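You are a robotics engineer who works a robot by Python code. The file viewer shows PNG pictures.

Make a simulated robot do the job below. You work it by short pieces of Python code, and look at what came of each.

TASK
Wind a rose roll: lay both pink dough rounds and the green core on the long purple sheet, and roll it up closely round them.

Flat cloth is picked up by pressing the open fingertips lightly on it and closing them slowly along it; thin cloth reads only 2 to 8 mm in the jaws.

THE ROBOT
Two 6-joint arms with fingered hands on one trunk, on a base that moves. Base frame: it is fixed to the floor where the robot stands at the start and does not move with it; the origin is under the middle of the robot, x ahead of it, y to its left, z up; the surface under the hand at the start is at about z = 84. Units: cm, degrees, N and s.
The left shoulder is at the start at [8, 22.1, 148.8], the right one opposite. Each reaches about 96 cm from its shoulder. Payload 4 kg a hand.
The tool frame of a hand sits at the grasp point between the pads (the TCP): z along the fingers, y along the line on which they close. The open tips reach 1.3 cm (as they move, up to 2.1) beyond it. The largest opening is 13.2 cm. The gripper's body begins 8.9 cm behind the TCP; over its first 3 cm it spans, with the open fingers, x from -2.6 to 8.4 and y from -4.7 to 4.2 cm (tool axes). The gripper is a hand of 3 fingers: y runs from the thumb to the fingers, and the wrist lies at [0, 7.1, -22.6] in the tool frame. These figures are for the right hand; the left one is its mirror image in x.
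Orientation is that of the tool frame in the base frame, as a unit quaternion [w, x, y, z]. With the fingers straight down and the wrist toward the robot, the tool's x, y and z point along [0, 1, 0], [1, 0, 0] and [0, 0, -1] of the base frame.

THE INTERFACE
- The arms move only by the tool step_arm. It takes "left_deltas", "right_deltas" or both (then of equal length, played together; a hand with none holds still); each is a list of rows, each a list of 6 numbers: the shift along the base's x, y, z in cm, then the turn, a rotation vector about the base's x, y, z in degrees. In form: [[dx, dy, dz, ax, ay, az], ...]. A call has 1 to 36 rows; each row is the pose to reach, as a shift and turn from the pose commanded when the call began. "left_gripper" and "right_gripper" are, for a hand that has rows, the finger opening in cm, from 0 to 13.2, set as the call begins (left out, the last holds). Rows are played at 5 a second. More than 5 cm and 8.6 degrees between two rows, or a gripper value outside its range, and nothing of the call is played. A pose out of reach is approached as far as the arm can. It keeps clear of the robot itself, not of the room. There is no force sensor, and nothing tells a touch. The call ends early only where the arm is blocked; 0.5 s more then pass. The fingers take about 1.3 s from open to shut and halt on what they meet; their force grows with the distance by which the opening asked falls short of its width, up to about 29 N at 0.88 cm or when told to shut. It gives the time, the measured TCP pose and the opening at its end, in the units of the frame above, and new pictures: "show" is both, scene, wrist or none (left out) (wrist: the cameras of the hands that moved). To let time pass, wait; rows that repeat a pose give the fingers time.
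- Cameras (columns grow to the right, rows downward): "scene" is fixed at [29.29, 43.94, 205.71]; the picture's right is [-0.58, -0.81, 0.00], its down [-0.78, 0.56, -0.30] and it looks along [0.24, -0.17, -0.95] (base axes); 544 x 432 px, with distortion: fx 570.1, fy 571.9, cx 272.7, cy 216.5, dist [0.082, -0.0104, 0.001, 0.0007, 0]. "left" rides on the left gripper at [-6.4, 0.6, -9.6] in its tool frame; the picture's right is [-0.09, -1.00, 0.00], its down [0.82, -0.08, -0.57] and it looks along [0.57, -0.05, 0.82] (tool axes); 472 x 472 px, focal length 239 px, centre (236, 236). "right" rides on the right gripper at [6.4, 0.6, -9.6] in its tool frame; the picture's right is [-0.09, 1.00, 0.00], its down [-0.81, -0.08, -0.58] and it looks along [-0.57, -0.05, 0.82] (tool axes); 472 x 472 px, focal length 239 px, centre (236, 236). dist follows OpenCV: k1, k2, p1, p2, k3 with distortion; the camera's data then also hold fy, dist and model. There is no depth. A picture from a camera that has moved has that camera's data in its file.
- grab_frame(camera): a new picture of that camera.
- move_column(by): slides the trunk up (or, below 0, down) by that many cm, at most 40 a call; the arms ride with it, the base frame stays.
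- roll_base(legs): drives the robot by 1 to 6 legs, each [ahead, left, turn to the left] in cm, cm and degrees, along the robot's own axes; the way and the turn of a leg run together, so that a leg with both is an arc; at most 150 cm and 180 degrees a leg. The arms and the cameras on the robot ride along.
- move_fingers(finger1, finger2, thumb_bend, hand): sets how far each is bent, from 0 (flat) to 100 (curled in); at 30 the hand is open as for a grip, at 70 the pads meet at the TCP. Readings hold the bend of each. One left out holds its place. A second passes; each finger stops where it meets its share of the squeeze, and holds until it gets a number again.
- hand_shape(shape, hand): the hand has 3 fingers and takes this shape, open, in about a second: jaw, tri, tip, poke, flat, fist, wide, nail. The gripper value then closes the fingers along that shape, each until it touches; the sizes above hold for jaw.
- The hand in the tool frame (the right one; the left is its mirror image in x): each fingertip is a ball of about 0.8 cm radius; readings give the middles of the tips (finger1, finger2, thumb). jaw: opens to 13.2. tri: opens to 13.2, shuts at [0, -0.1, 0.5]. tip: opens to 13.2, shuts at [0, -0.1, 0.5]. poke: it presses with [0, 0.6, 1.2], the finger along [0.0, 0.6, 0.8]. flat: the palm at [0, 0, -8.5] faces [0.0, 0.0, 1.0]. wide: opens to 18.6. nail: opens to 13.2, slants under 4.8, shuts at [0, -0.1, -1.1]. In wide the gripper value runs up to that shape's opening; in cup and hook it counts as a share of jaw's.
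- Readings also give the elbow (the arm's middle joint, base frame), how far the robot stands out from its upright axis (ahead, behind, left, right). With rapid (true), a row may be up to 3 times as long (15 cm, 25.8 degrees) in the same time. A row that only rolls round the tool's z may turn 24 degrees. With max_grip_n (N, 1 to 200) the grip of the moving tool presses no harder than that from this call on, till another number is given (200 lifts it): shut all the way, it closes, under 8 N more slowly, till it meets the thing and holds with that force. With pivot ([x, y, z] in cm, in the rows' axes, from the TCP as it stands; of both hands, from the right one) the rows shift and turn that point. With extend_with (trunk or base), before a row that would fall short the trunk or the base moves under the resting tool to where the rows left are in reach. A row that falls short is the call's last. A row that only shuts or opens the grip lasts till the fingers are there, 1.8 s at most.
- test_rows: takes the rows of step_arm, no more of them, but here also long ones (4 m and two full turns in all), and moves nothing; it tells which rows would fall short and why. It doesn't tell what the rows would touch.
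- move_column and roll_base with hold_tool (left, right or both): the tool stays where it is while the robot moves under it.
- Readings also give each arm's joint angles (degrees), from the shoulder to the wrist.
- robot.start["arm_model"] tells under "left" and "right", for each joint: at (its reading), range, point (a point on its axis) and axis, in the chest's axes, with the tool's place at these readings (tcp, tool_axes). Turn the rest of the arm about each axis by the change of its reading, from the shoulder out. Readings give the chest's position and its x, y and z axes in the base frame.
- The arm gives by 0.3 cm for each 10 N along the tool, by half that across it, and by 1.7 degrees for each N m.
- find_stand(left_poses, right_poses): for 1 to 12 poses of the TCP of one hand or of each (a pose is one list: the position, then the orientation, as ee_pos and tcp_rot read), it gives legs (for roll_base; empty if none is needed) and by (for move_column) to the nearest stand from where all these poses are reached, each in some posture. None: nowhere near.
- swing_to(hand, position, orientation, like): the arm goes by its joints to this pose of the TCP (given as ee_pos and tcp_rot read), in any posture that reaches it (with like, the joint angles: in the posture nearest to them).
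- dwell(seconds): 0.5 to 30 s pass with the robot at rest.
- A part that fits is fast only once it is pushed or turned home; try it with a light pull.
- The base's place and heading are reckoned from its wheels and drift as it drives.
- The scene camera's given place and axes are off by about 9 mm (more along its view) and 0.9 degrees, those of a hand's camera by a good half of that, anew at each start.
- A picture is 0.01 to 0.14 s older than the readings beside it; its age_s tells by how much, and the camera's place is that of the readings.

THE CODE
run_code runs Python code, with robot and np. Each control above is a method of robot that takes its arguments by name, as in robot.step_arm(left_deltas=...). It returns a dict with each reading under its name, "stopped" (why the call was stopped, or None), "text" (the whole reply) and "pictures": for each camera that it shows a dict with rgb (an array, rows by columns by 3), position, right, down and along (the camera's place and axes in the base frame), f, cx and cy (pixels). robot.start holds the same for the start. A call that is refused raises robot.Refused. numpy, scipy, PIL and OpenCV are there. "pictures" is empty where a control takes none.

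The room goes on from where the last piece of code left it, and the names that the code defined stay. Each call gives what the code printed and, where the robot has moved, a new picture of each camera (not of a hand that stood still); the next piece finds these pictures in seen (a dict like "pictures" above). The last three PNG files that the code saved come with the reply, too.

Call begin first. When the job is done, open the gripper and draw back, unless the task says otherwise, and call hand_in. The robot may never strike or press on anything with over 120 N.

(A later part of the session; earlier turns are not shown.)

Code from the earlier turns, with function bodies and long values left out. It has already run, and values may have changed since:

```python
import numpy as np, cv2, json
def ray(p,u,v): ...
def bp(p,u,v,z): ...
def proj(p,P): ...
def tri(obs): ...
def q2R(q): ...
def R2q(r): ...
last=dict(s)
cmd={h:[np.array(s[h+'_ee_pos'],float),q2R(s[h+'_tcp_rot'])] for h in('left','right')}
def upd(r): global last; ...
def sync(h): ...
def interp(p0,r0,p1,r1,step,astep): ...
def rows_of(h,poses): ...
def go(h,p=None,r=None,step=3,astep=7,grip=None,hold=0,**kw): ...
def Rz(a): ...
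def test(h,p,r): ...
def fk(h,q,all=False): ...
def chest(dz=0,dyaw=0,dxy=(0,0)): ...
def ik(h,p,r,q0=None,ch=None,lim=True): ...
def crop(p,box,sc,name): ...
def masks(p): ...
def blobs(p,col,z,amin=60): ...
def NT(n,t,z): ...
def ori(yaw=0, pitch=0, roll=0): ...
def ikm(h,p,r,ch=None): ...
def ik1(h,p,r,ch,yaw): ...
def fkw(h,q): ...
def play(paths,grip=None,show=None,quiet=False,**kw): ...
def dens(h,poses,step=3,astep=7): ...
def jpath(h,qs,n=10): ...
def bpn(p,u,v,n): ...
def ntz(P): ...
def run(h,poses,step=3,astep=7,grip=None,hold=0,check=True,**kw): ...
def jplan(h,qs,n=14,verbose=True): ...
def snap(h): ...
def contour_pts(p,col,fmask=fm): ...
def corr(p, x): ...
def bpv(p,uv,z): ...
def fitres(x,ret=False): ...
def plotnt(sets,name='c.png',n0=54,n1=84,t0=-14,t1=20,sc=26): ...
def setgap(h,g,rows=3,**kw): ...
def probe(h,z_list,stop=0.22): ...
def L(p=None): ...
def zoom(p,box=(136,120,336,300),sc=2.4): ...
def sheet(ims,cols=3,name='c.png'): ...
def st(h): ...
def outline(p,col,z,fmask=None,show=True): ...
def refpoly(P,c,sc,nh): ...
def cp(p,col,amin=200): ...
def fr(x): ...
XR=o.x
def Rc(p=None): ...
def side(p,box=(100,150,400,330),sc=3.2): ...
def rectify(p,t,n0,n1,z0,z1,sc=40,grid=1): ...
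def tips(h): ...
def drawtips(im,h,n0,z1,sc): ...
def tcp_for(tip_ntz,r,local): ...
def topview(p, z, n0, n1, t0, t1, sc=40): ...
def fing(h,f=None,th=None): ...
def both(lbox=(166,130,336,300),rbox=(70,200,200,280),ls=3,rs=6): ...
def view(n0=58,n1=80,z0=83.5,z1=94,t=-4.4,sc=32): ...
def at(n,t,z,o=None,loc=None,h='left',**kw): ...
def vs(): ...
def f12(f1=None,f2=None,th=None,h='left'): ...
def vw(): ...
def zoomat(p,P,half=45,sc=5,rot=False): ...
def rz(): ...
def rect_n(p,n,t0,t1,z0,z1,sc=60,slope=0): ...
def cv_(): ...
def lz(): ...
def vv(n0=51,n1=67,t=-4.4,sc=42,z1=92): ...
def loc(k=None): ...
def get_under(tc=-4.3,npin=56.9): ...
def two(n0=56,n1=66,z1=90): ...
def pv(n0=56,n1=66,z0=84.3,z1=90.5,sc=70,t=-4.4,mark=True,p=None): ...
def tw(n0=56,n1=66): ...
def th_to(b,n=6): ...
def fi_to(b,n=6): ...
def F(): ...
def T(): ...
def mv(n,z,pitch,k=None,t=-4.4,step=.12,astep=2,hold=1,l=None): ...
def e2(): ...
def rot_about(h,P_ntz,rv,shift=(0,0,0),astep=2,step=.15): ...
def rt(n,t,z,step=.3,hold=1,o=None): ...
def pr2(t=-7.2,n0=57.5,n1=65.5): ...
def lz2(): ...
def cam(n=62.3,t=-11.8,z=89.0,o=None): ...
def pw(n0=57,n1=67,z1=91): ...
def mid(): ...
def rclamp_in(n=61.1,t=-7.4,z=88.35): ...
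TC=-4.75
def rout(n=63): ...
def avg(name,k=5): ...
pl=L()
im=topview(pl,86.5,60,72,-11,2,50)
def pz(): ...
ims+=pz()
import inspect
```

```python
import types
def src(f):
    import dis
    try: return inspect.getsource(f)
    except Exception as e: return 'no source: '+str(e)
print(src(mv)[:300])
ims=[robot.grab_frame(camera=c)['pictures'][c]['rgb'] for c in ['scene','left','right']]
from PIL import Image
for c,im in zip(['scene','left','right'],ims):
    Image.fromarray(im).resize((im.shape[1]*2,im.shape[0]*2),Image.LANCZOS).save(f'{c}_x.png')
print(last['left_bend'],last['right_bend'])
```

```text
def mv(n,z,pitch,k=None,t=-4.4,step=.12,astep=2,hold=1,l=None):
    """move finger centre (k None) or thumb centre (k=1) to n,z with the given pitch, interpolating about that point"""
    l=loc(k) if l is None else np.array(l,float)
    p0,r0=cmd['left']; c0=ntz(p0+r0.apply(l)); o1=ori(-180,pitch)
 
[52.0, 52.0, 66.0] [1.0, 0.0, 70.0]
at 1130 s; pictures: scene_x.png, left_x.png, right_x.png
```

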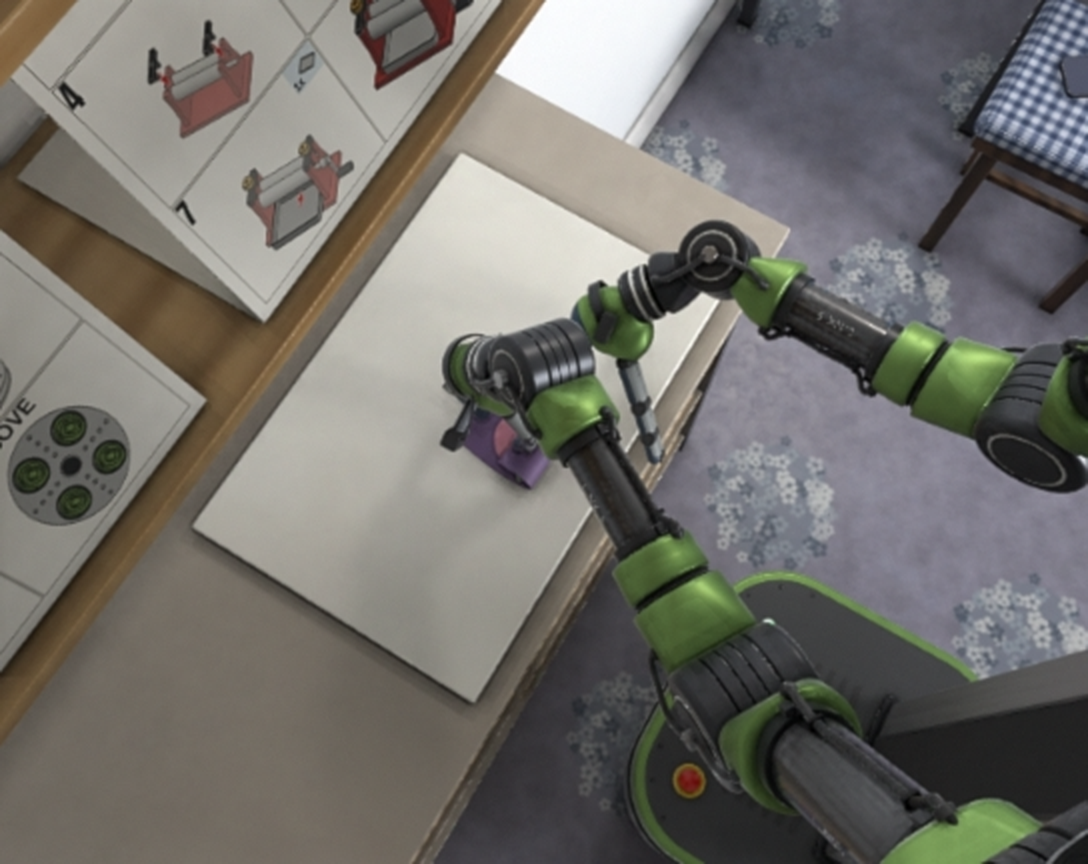

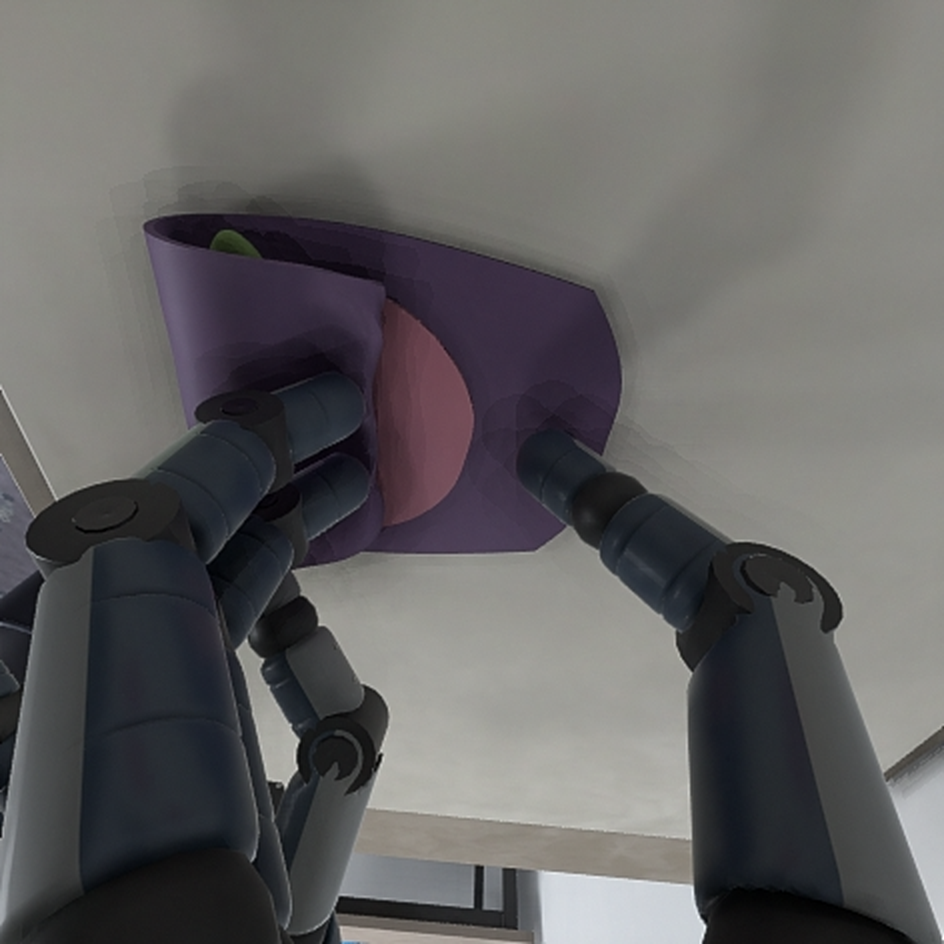

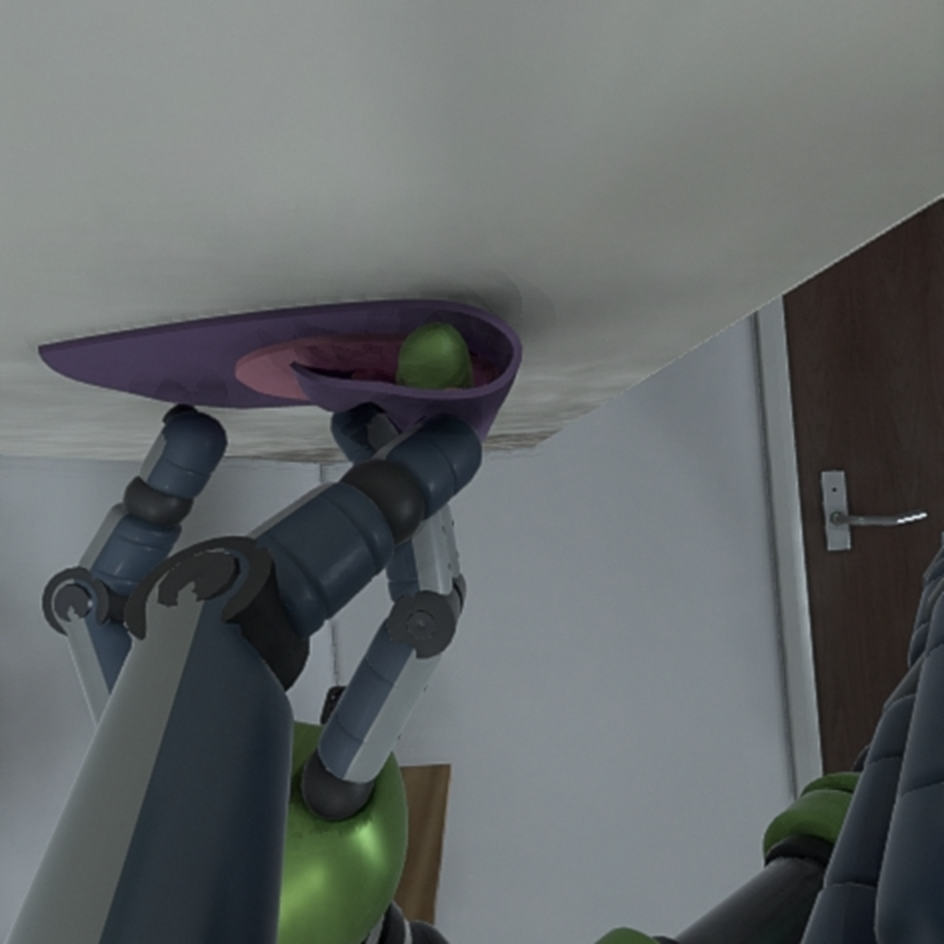

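```python
a=[pv(59,70,84.3,90.5,70,t=-6),lz2()]
mv(65.75,88.0,3,t=TC,step=.08)
b=[pv(59,70,84.3,90.5,70,t=-6),lz2()]
mv(65.75,89.3,3,t=TC,step=.12)
c=[pv(59,70,84.3,90.5,70,t=-6),lz2()]
sheet(a+b+c,2)
```

```text
bend [52.0, 52.0, 66.0] F [65.63 -4.63 87.86] T [71.08 -4.75 87.72]
bend [52.0, 52.0, 66.0] F [65.7  -4.55 89.09] T [71.15 -4.67 88.95]
at 1135 s; pictures: scene, left, c.png
```

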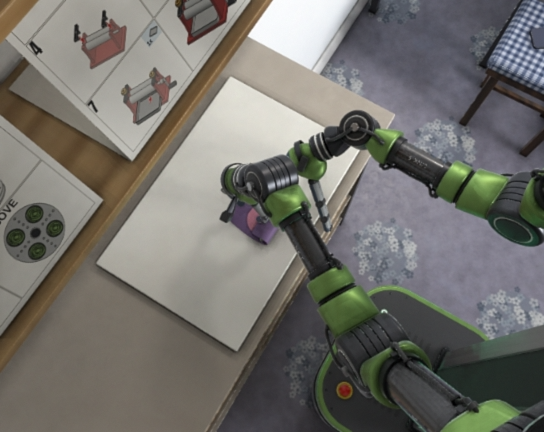

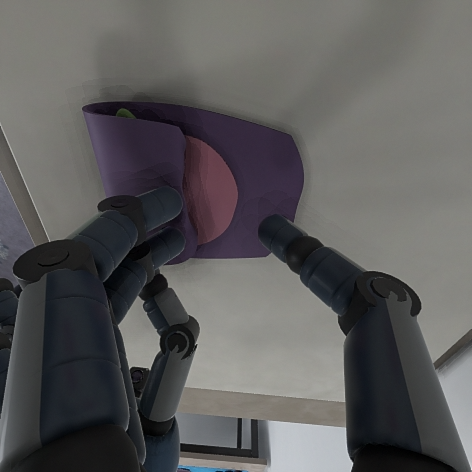

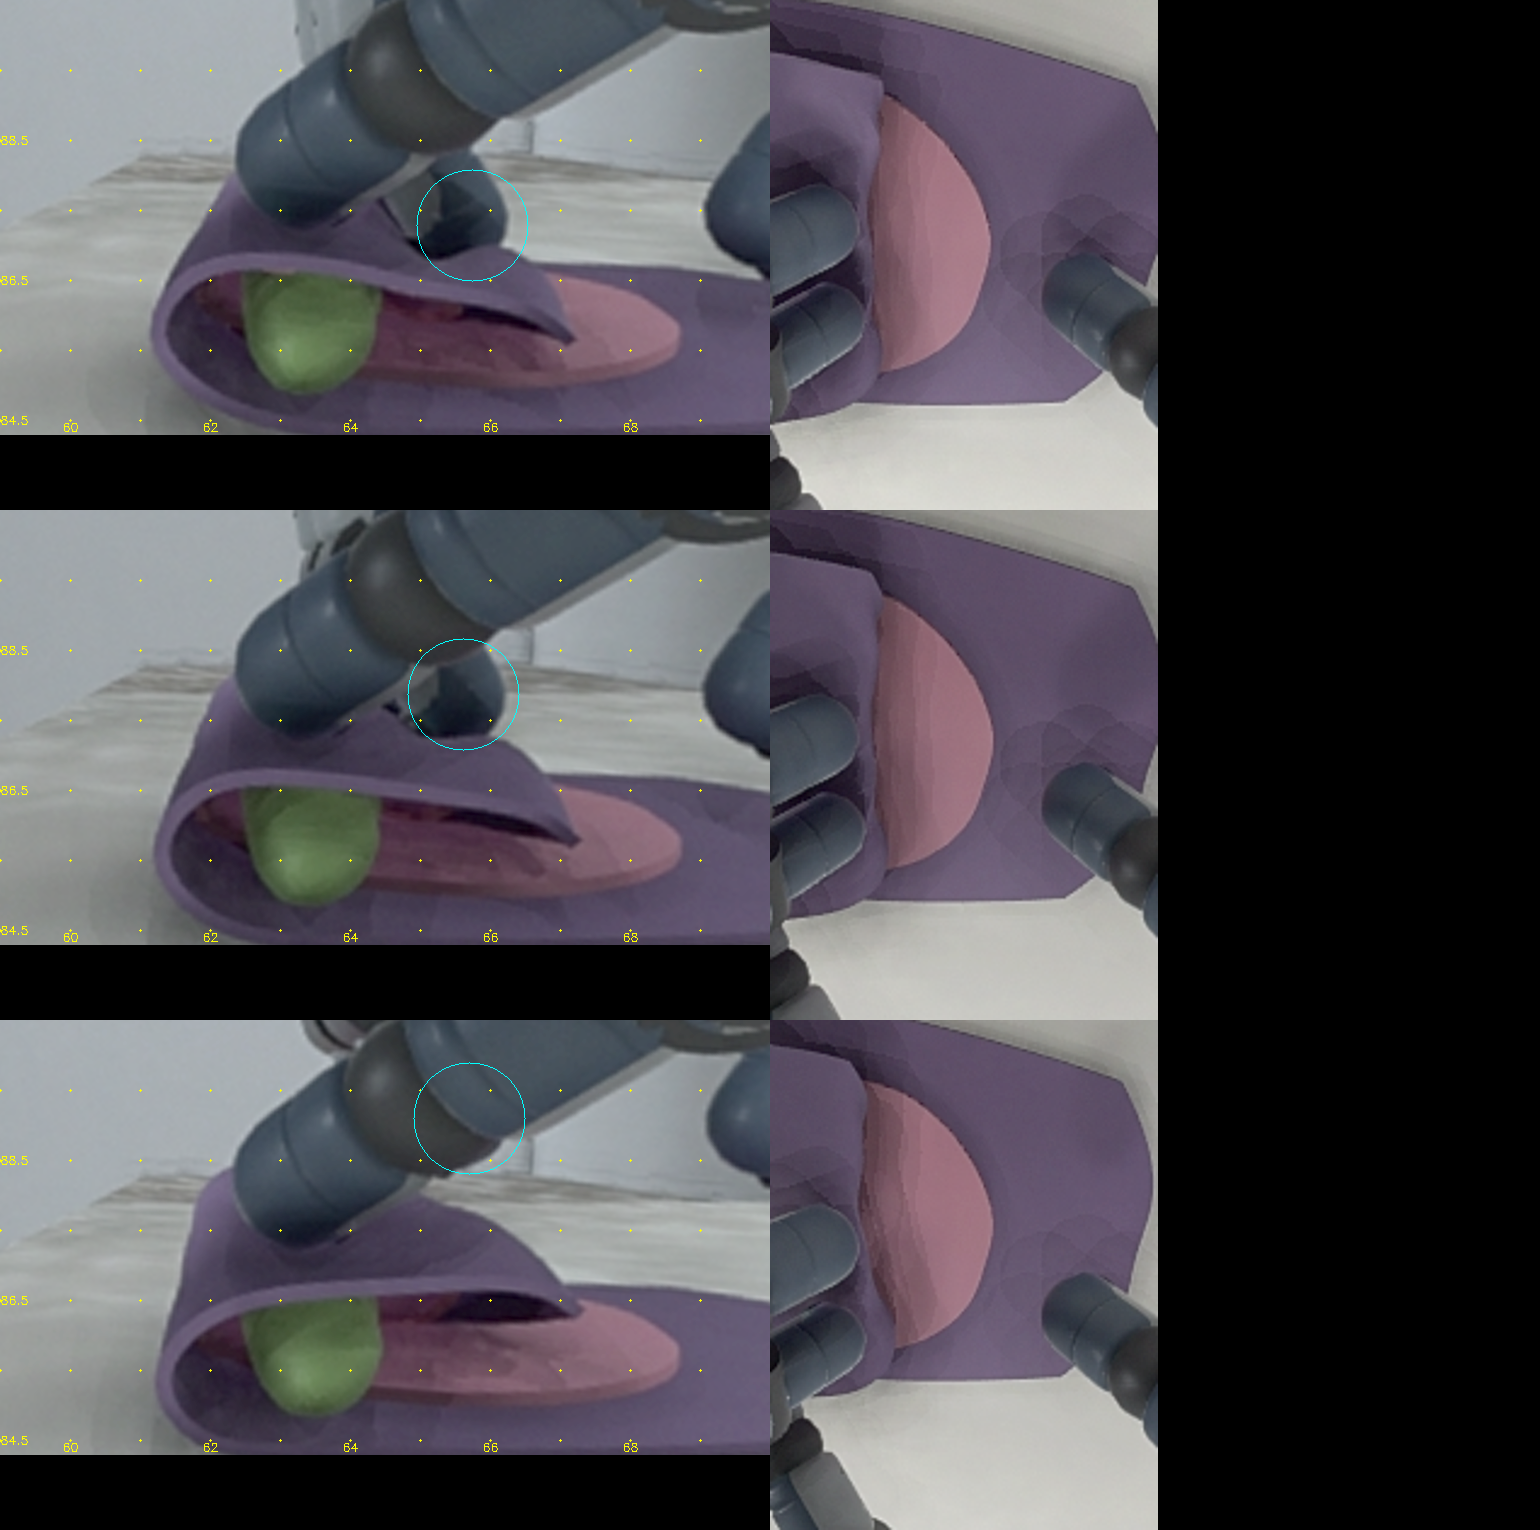

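```python
mv(64.6,90.2,8,t=TC+.25,step=.3)
th_to(56); fi_to(62)
mv(63.75,89.6,18,t=TC+.25,step=.25)
a=[pv(59,70,84.3,91.5,65,t=-6),lz2()]
mv(63.7,88.55,18,t=TC+.25,step=.08,hold=2)
b=[pv(59,70,84.3,91.5,65,t=-6),lz2()]
sheet(a+b,2)
```

```text
bend [52.0, 52.0, 66.0] F [64.62 -4.33 89.99] T [70.04 -4.45 89.4 ]
[52.0, 52.0, 56.0] [[-1.22, 3.78, 0.59], [1.17, 3.7, 0.51], [-0.04, -3.19, 0.31]] [64.58 -3.14 89.95 64.65 -5.53 90.02 71.51 -4.36 89.28]
[62.0, 62.0, 56.0] [[-1.24, 2.1, 0.56], [1.17, 2.07, 0.5], [-0.04, -3.19, 0.31]] [66.25 -3.13 89.75 66.27 -5.54 89.81 71.51 -4.36 89.28]
bend [62.0, 62.0, 56.0] F [63.78 -4.41 89.47] T [68.87 -4.44 88.05]
bend [62.0, 62.0, 56.0] F [63.71 -4.34 88.43] T [68.79 -4.37 86.99]
at 1147 s; pictures: scene, left, c.png
```

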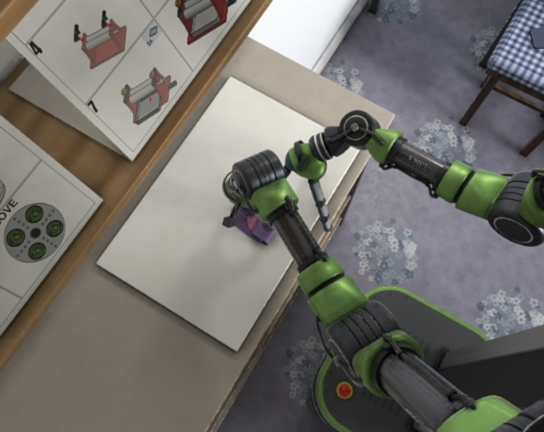

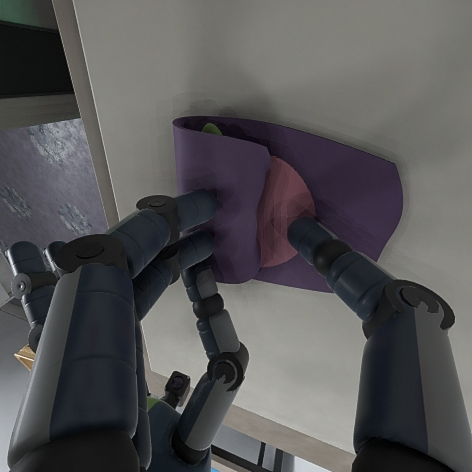

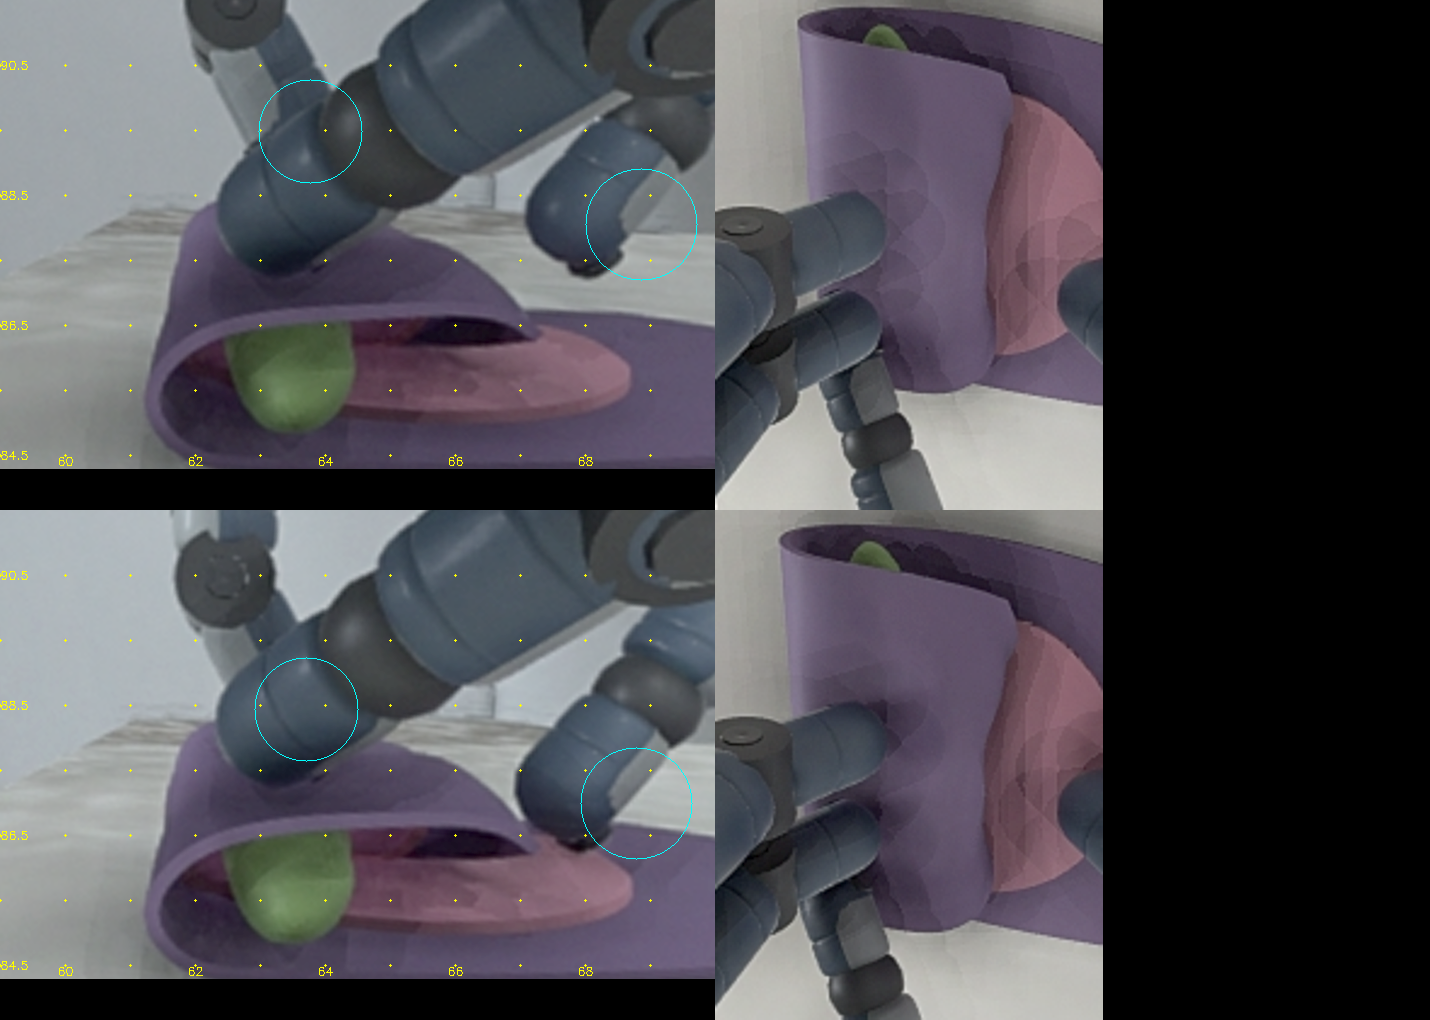

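```python
mv(63.65,88.42,18,t=TC+.25,step=.05,hold=2)
rout(63.5)
sheet(pw(59,70),2)
```

```text
bend [62.0, 62.0, 56.0] F [63.51 -4.34 88.25] T [68.59 -4.37 86.83]
right thumb [63.29 -8.21 89.54] f2 [52.2  -9.02 91.5 ]
right thumb [ 63.72 -12.4   90.01] f2 [ 52.62 -13.19  91.95]
cam [ 63.02 -22.    88.86] [ 53.19 -13.34  88.64  53.23 -12.24  90.71  71.46 -11.58  88.94]
at 1156 s; pictures: scene, right, c.png
```

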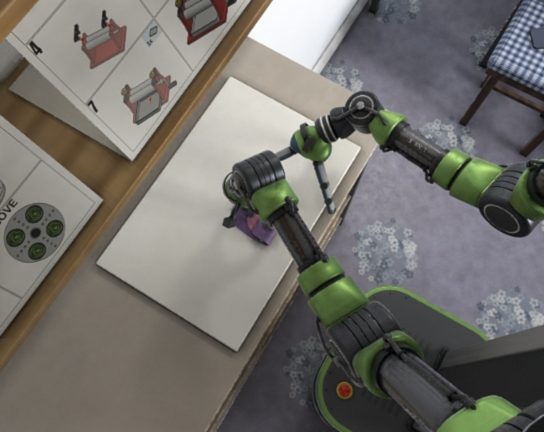

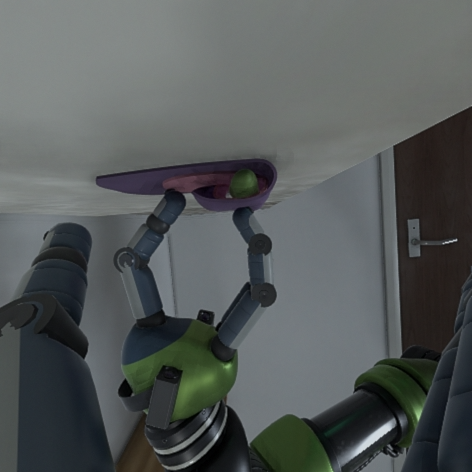

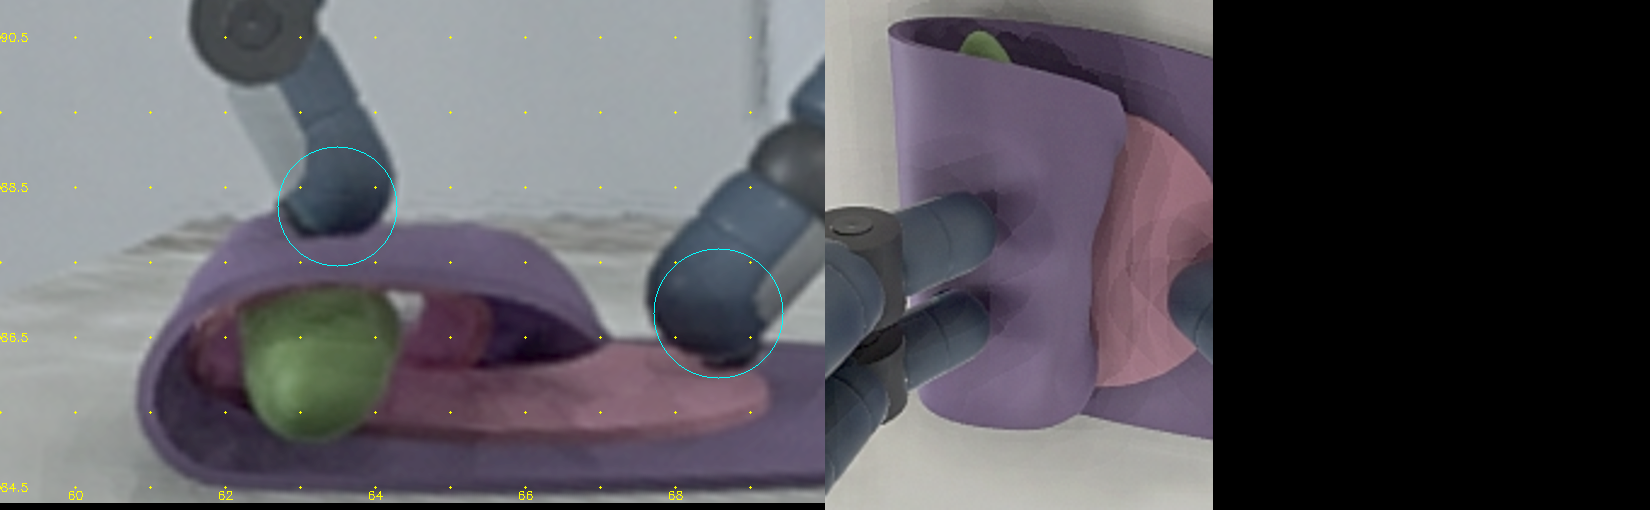

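```python
def big(n0=60,n1=68,z0=84.5,z1=89.5,sc=130,t=-4.75,k=6,g=.7):
    p=corr(avg('right',k),XR); im=pv(n0,n1,z0,z1,sc,t=t,p=p)
    return np.clip(255*(im/255.)**g,0,255).astype(np.uint8)
sheet([big()],1)
```

```text
at 1156 s; pictures: c.png
```

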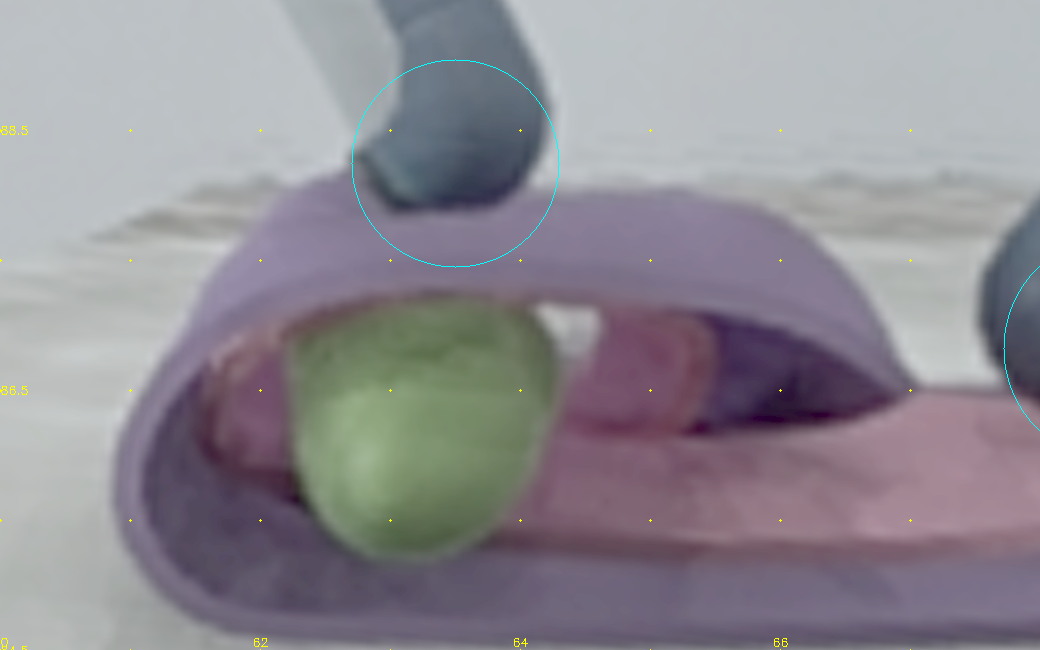

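```python
ims=[]
for n,z in [(63.1,88.45),(62.55,88.48),(62.0,88.48)]:
    mv(n,z,19,t=TC+.15,step=.06,hold=1)
    ims+=[big(59,68,84.5,89.5,90,k=3),lz2()]
sheet(ims,2)
```

```text
bend [62.0, 62.0, 56.0] F [63.12 -4.5  88.43] T [68.28 -4.57 86.77]
bend [62.0, 62.0, 56.0] F [62.51 -4.41 88.35] T [67.67 -4.47 86.67]
bend [62.0, 62.0, 56.0] F [61.99 -4.39 88.42] T [67.15 -4.45 86.75]
at 1163 s; pictures: scene, left, c.png
```

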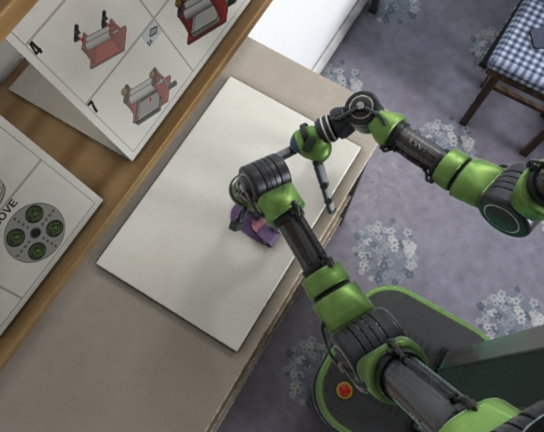

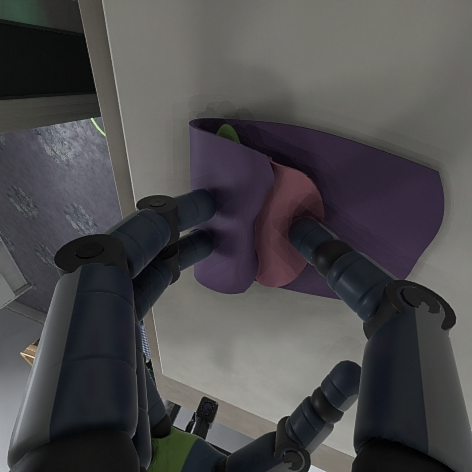

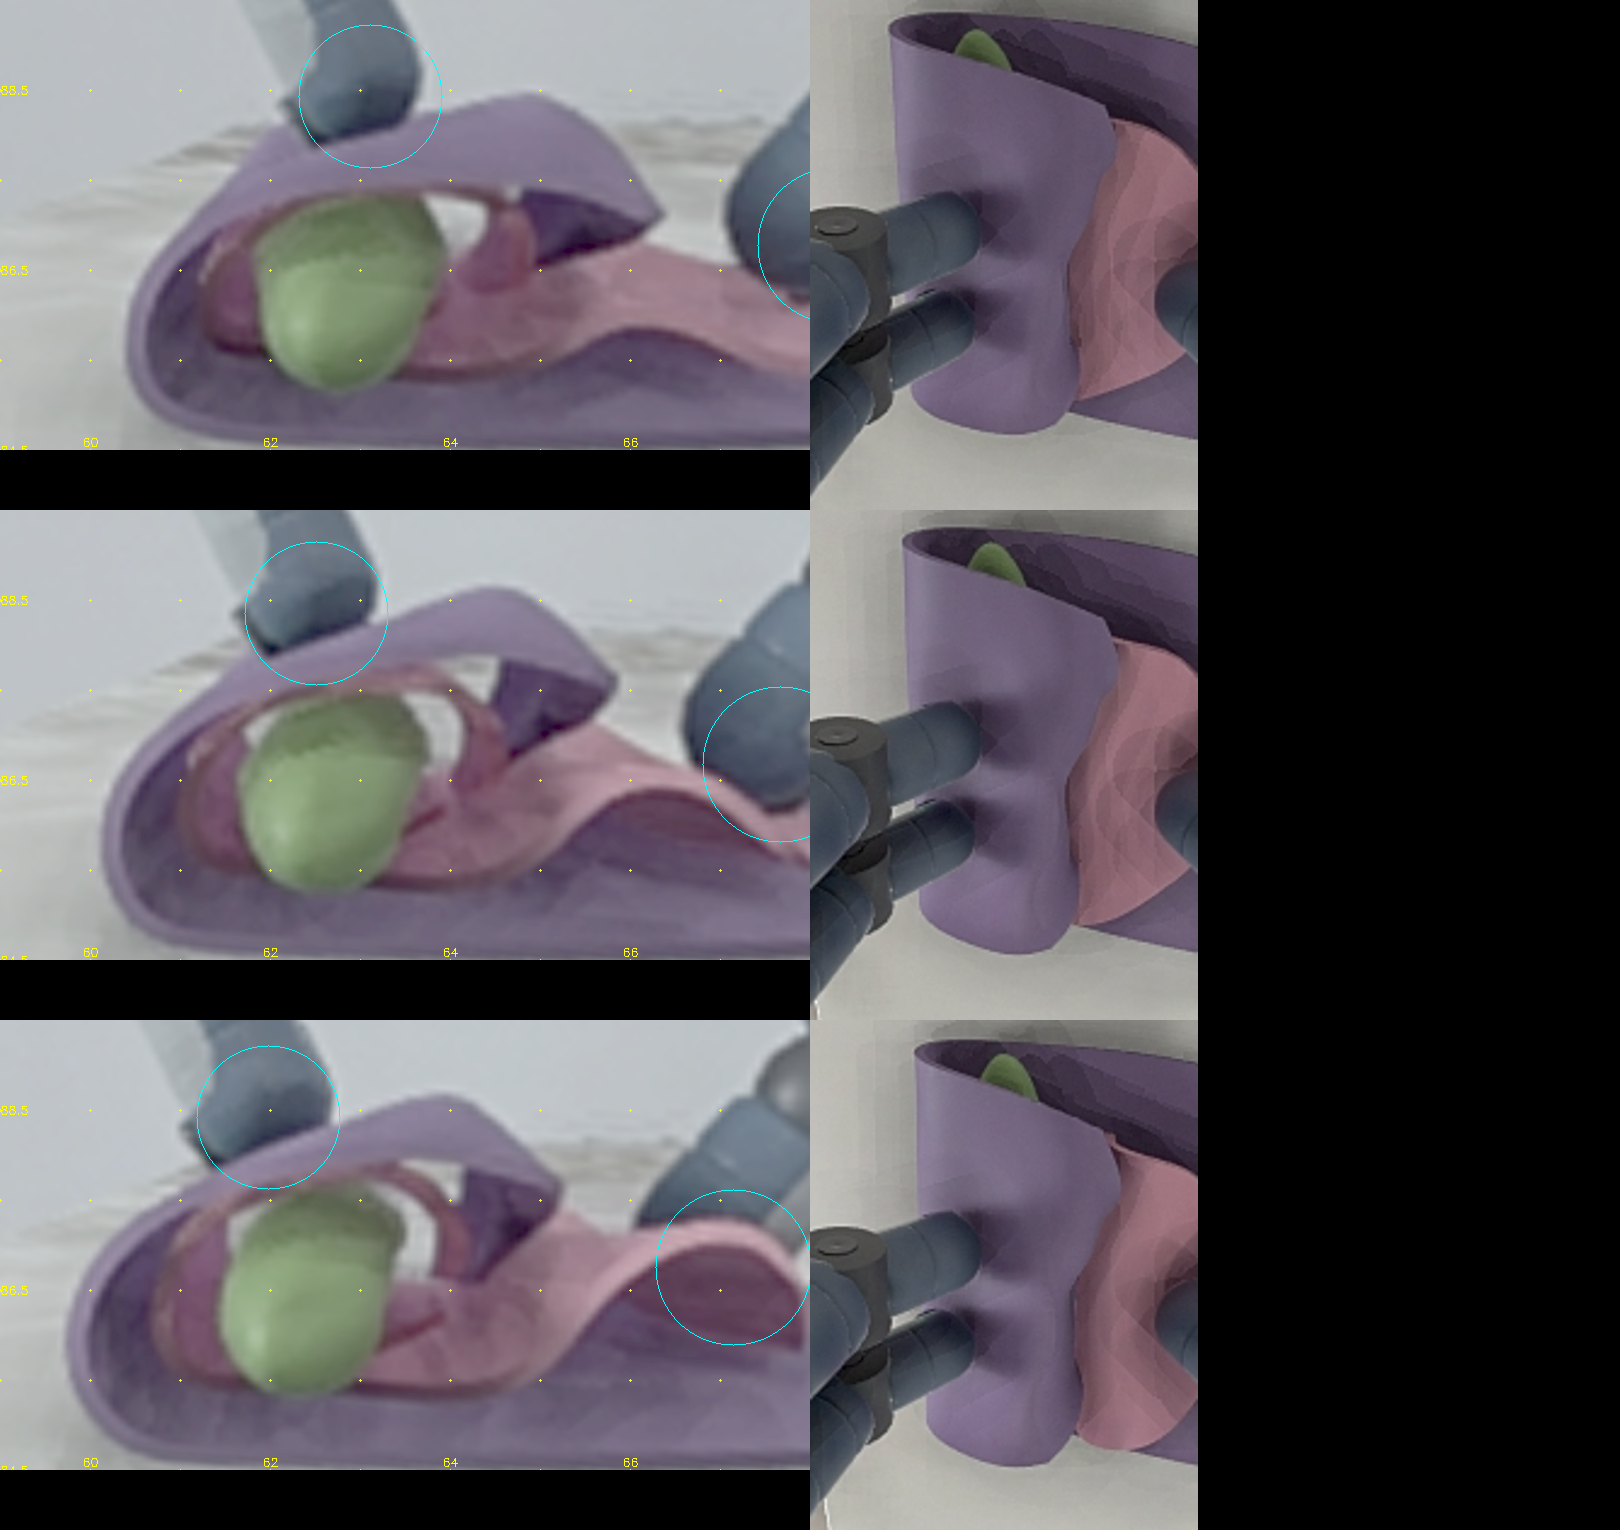

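```python
ims=[]
mv(62.0,88.48,11,t=TC+.15,step=.06,astep=1,hold=3)
ims+=[big(59,70,84.5,89.5,90,k=3),lz2()]
sheet(ims,2)
```

```text
bend [62.0, 62.0, 56.0] F [62.12 -4.55 88.33] T [67.35 -4.57 87.41]
at 1165 s; pictures: scene, left, c.png
```

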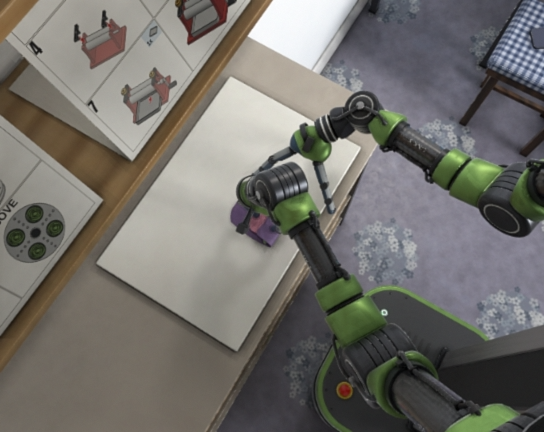

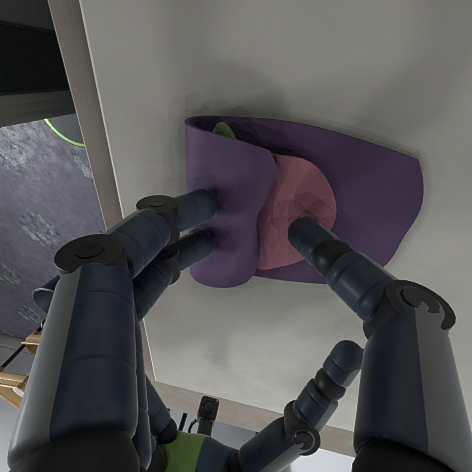

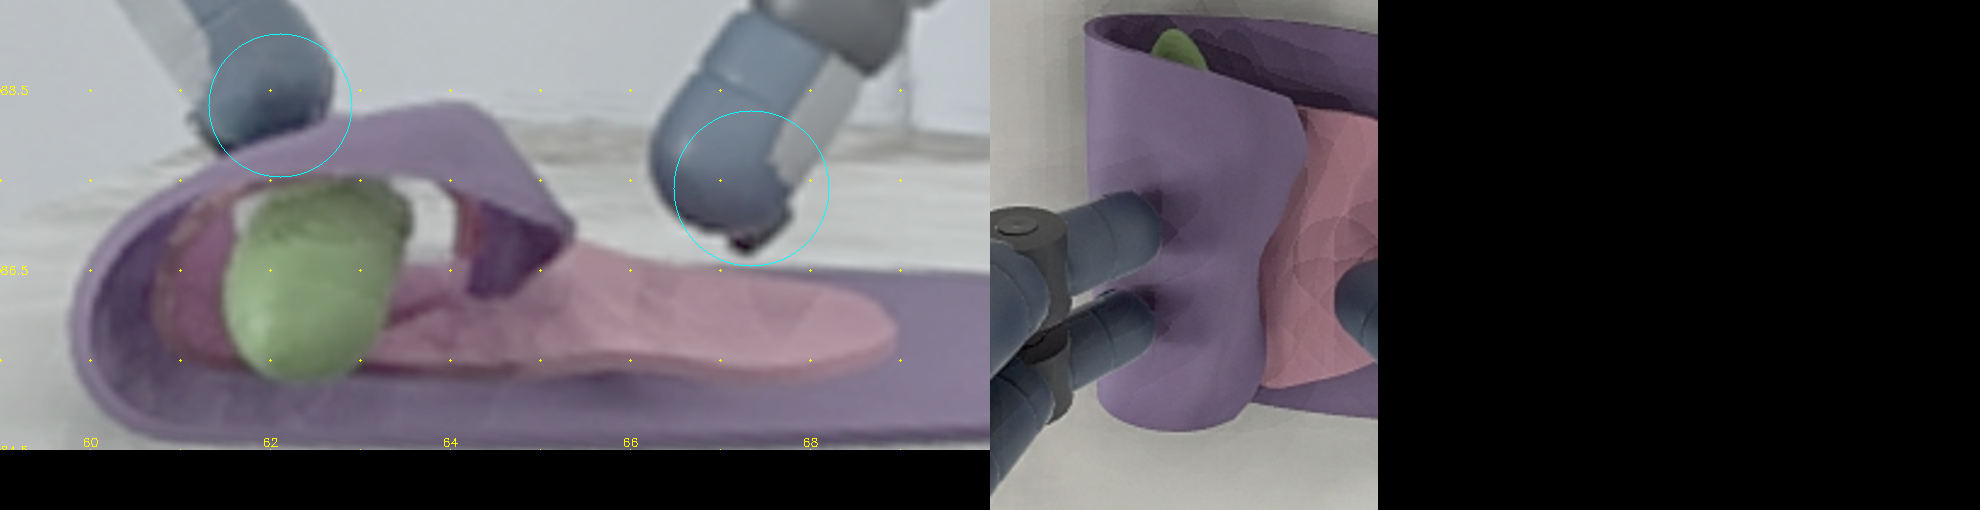

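```python
ims=[]
th_to(62); th_to(66)
mv(62.0,88.46,19,t=TC+.15,step=.06,astep=1,hold=2)
ims+=[big(59,68,84.5,89.5,90,k=3),lz2()]
th_to(68); 
ims+=[big(59,68,84.5,89.5,90,k=3),lz2()]
sheet(ims,2)
```

```text
[62.0, 62.0, 62.0] [[-1.24, 2.1, 0.56], [1.17, 2.07, 0.5], [0.0, -2.28, 0.43]] [62.1  -3.33 88.29 62.12 -5.74 88.35 66.41 -4.6  87.58]
[62.0, 62.0, 66.0] [[-1.24, 2.1, 0.56], [1.17, 2.07, 0.5], [0.06, -1.6, 0.4]] [62.1  -3.33 88.29 62.12 -5.74 88.35 65.75 -4.65 87.74]
bend [62.0, 62.0, 66.0] F [61.98 -4.39 88.34] T [65.51 -4.51 87.27]
[62.0, 62.0, 68.0] [[-1.24, 2.1, 0.56], [1.17, 2.07, 0.5], [-0.01, -1.25, 0.36]] [61.94 -3.19 88.32 61.97 -5.6  88.36 65.17 -4.44 87.43]
at 1170 s; pictures: scene, left, c.png
```

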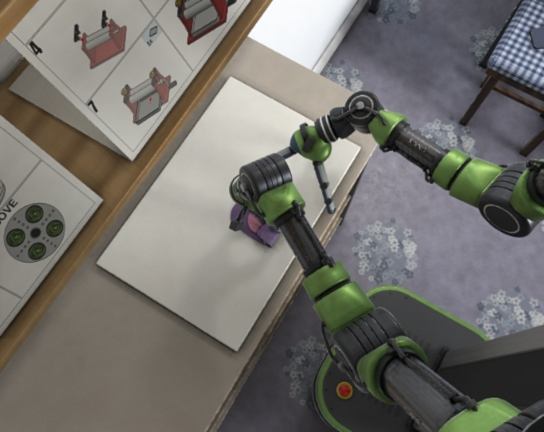

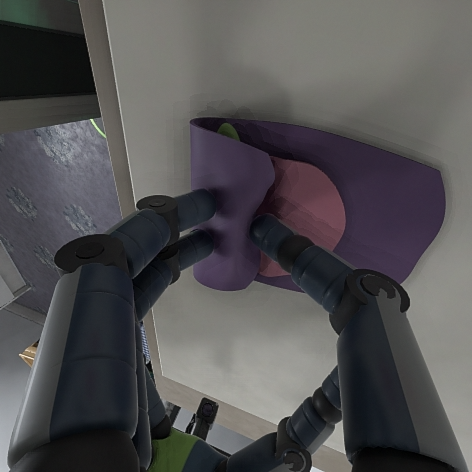

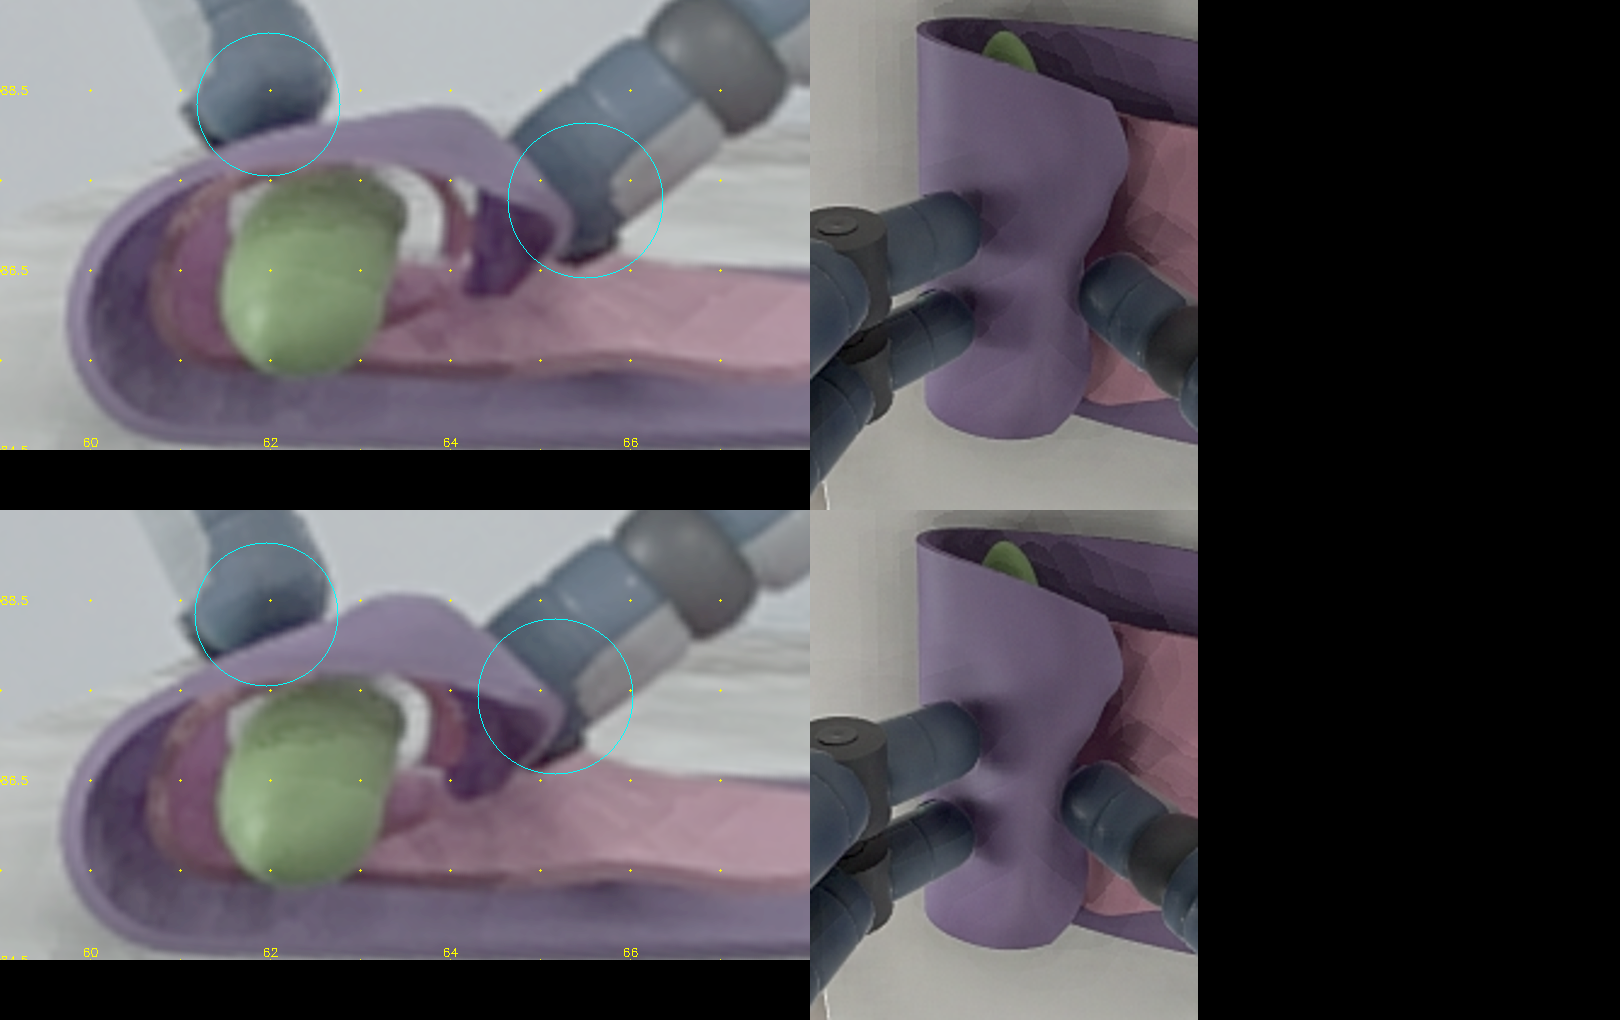

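```python
ims=[]
mv(61.6,88.42,22,t=TC+.15,step=.05,astep=.6,hold=1)
ims+=[big(58.5,67.5,84.5,89.5,90,k=3),lz2()]
mv(61.2,88.36,22,t=TC+.15,step=.05,astep=.6,hold=1)
ims+=[big(58.5,67.5,84.5,89.5,90,k=3),lz2()]
sheet(ims,2)
```

```text
bend [62.0, 62.0, 68.0] F [61.52 -4.5  88.15] T [64.68 -4.55 87.07]
bend [62.0, 62.0, 68.0] F [61.12 -4.42 88.22] T [64.28 -4.47 87.14]
at 1174 s; pictures: scene, left, c.png
```

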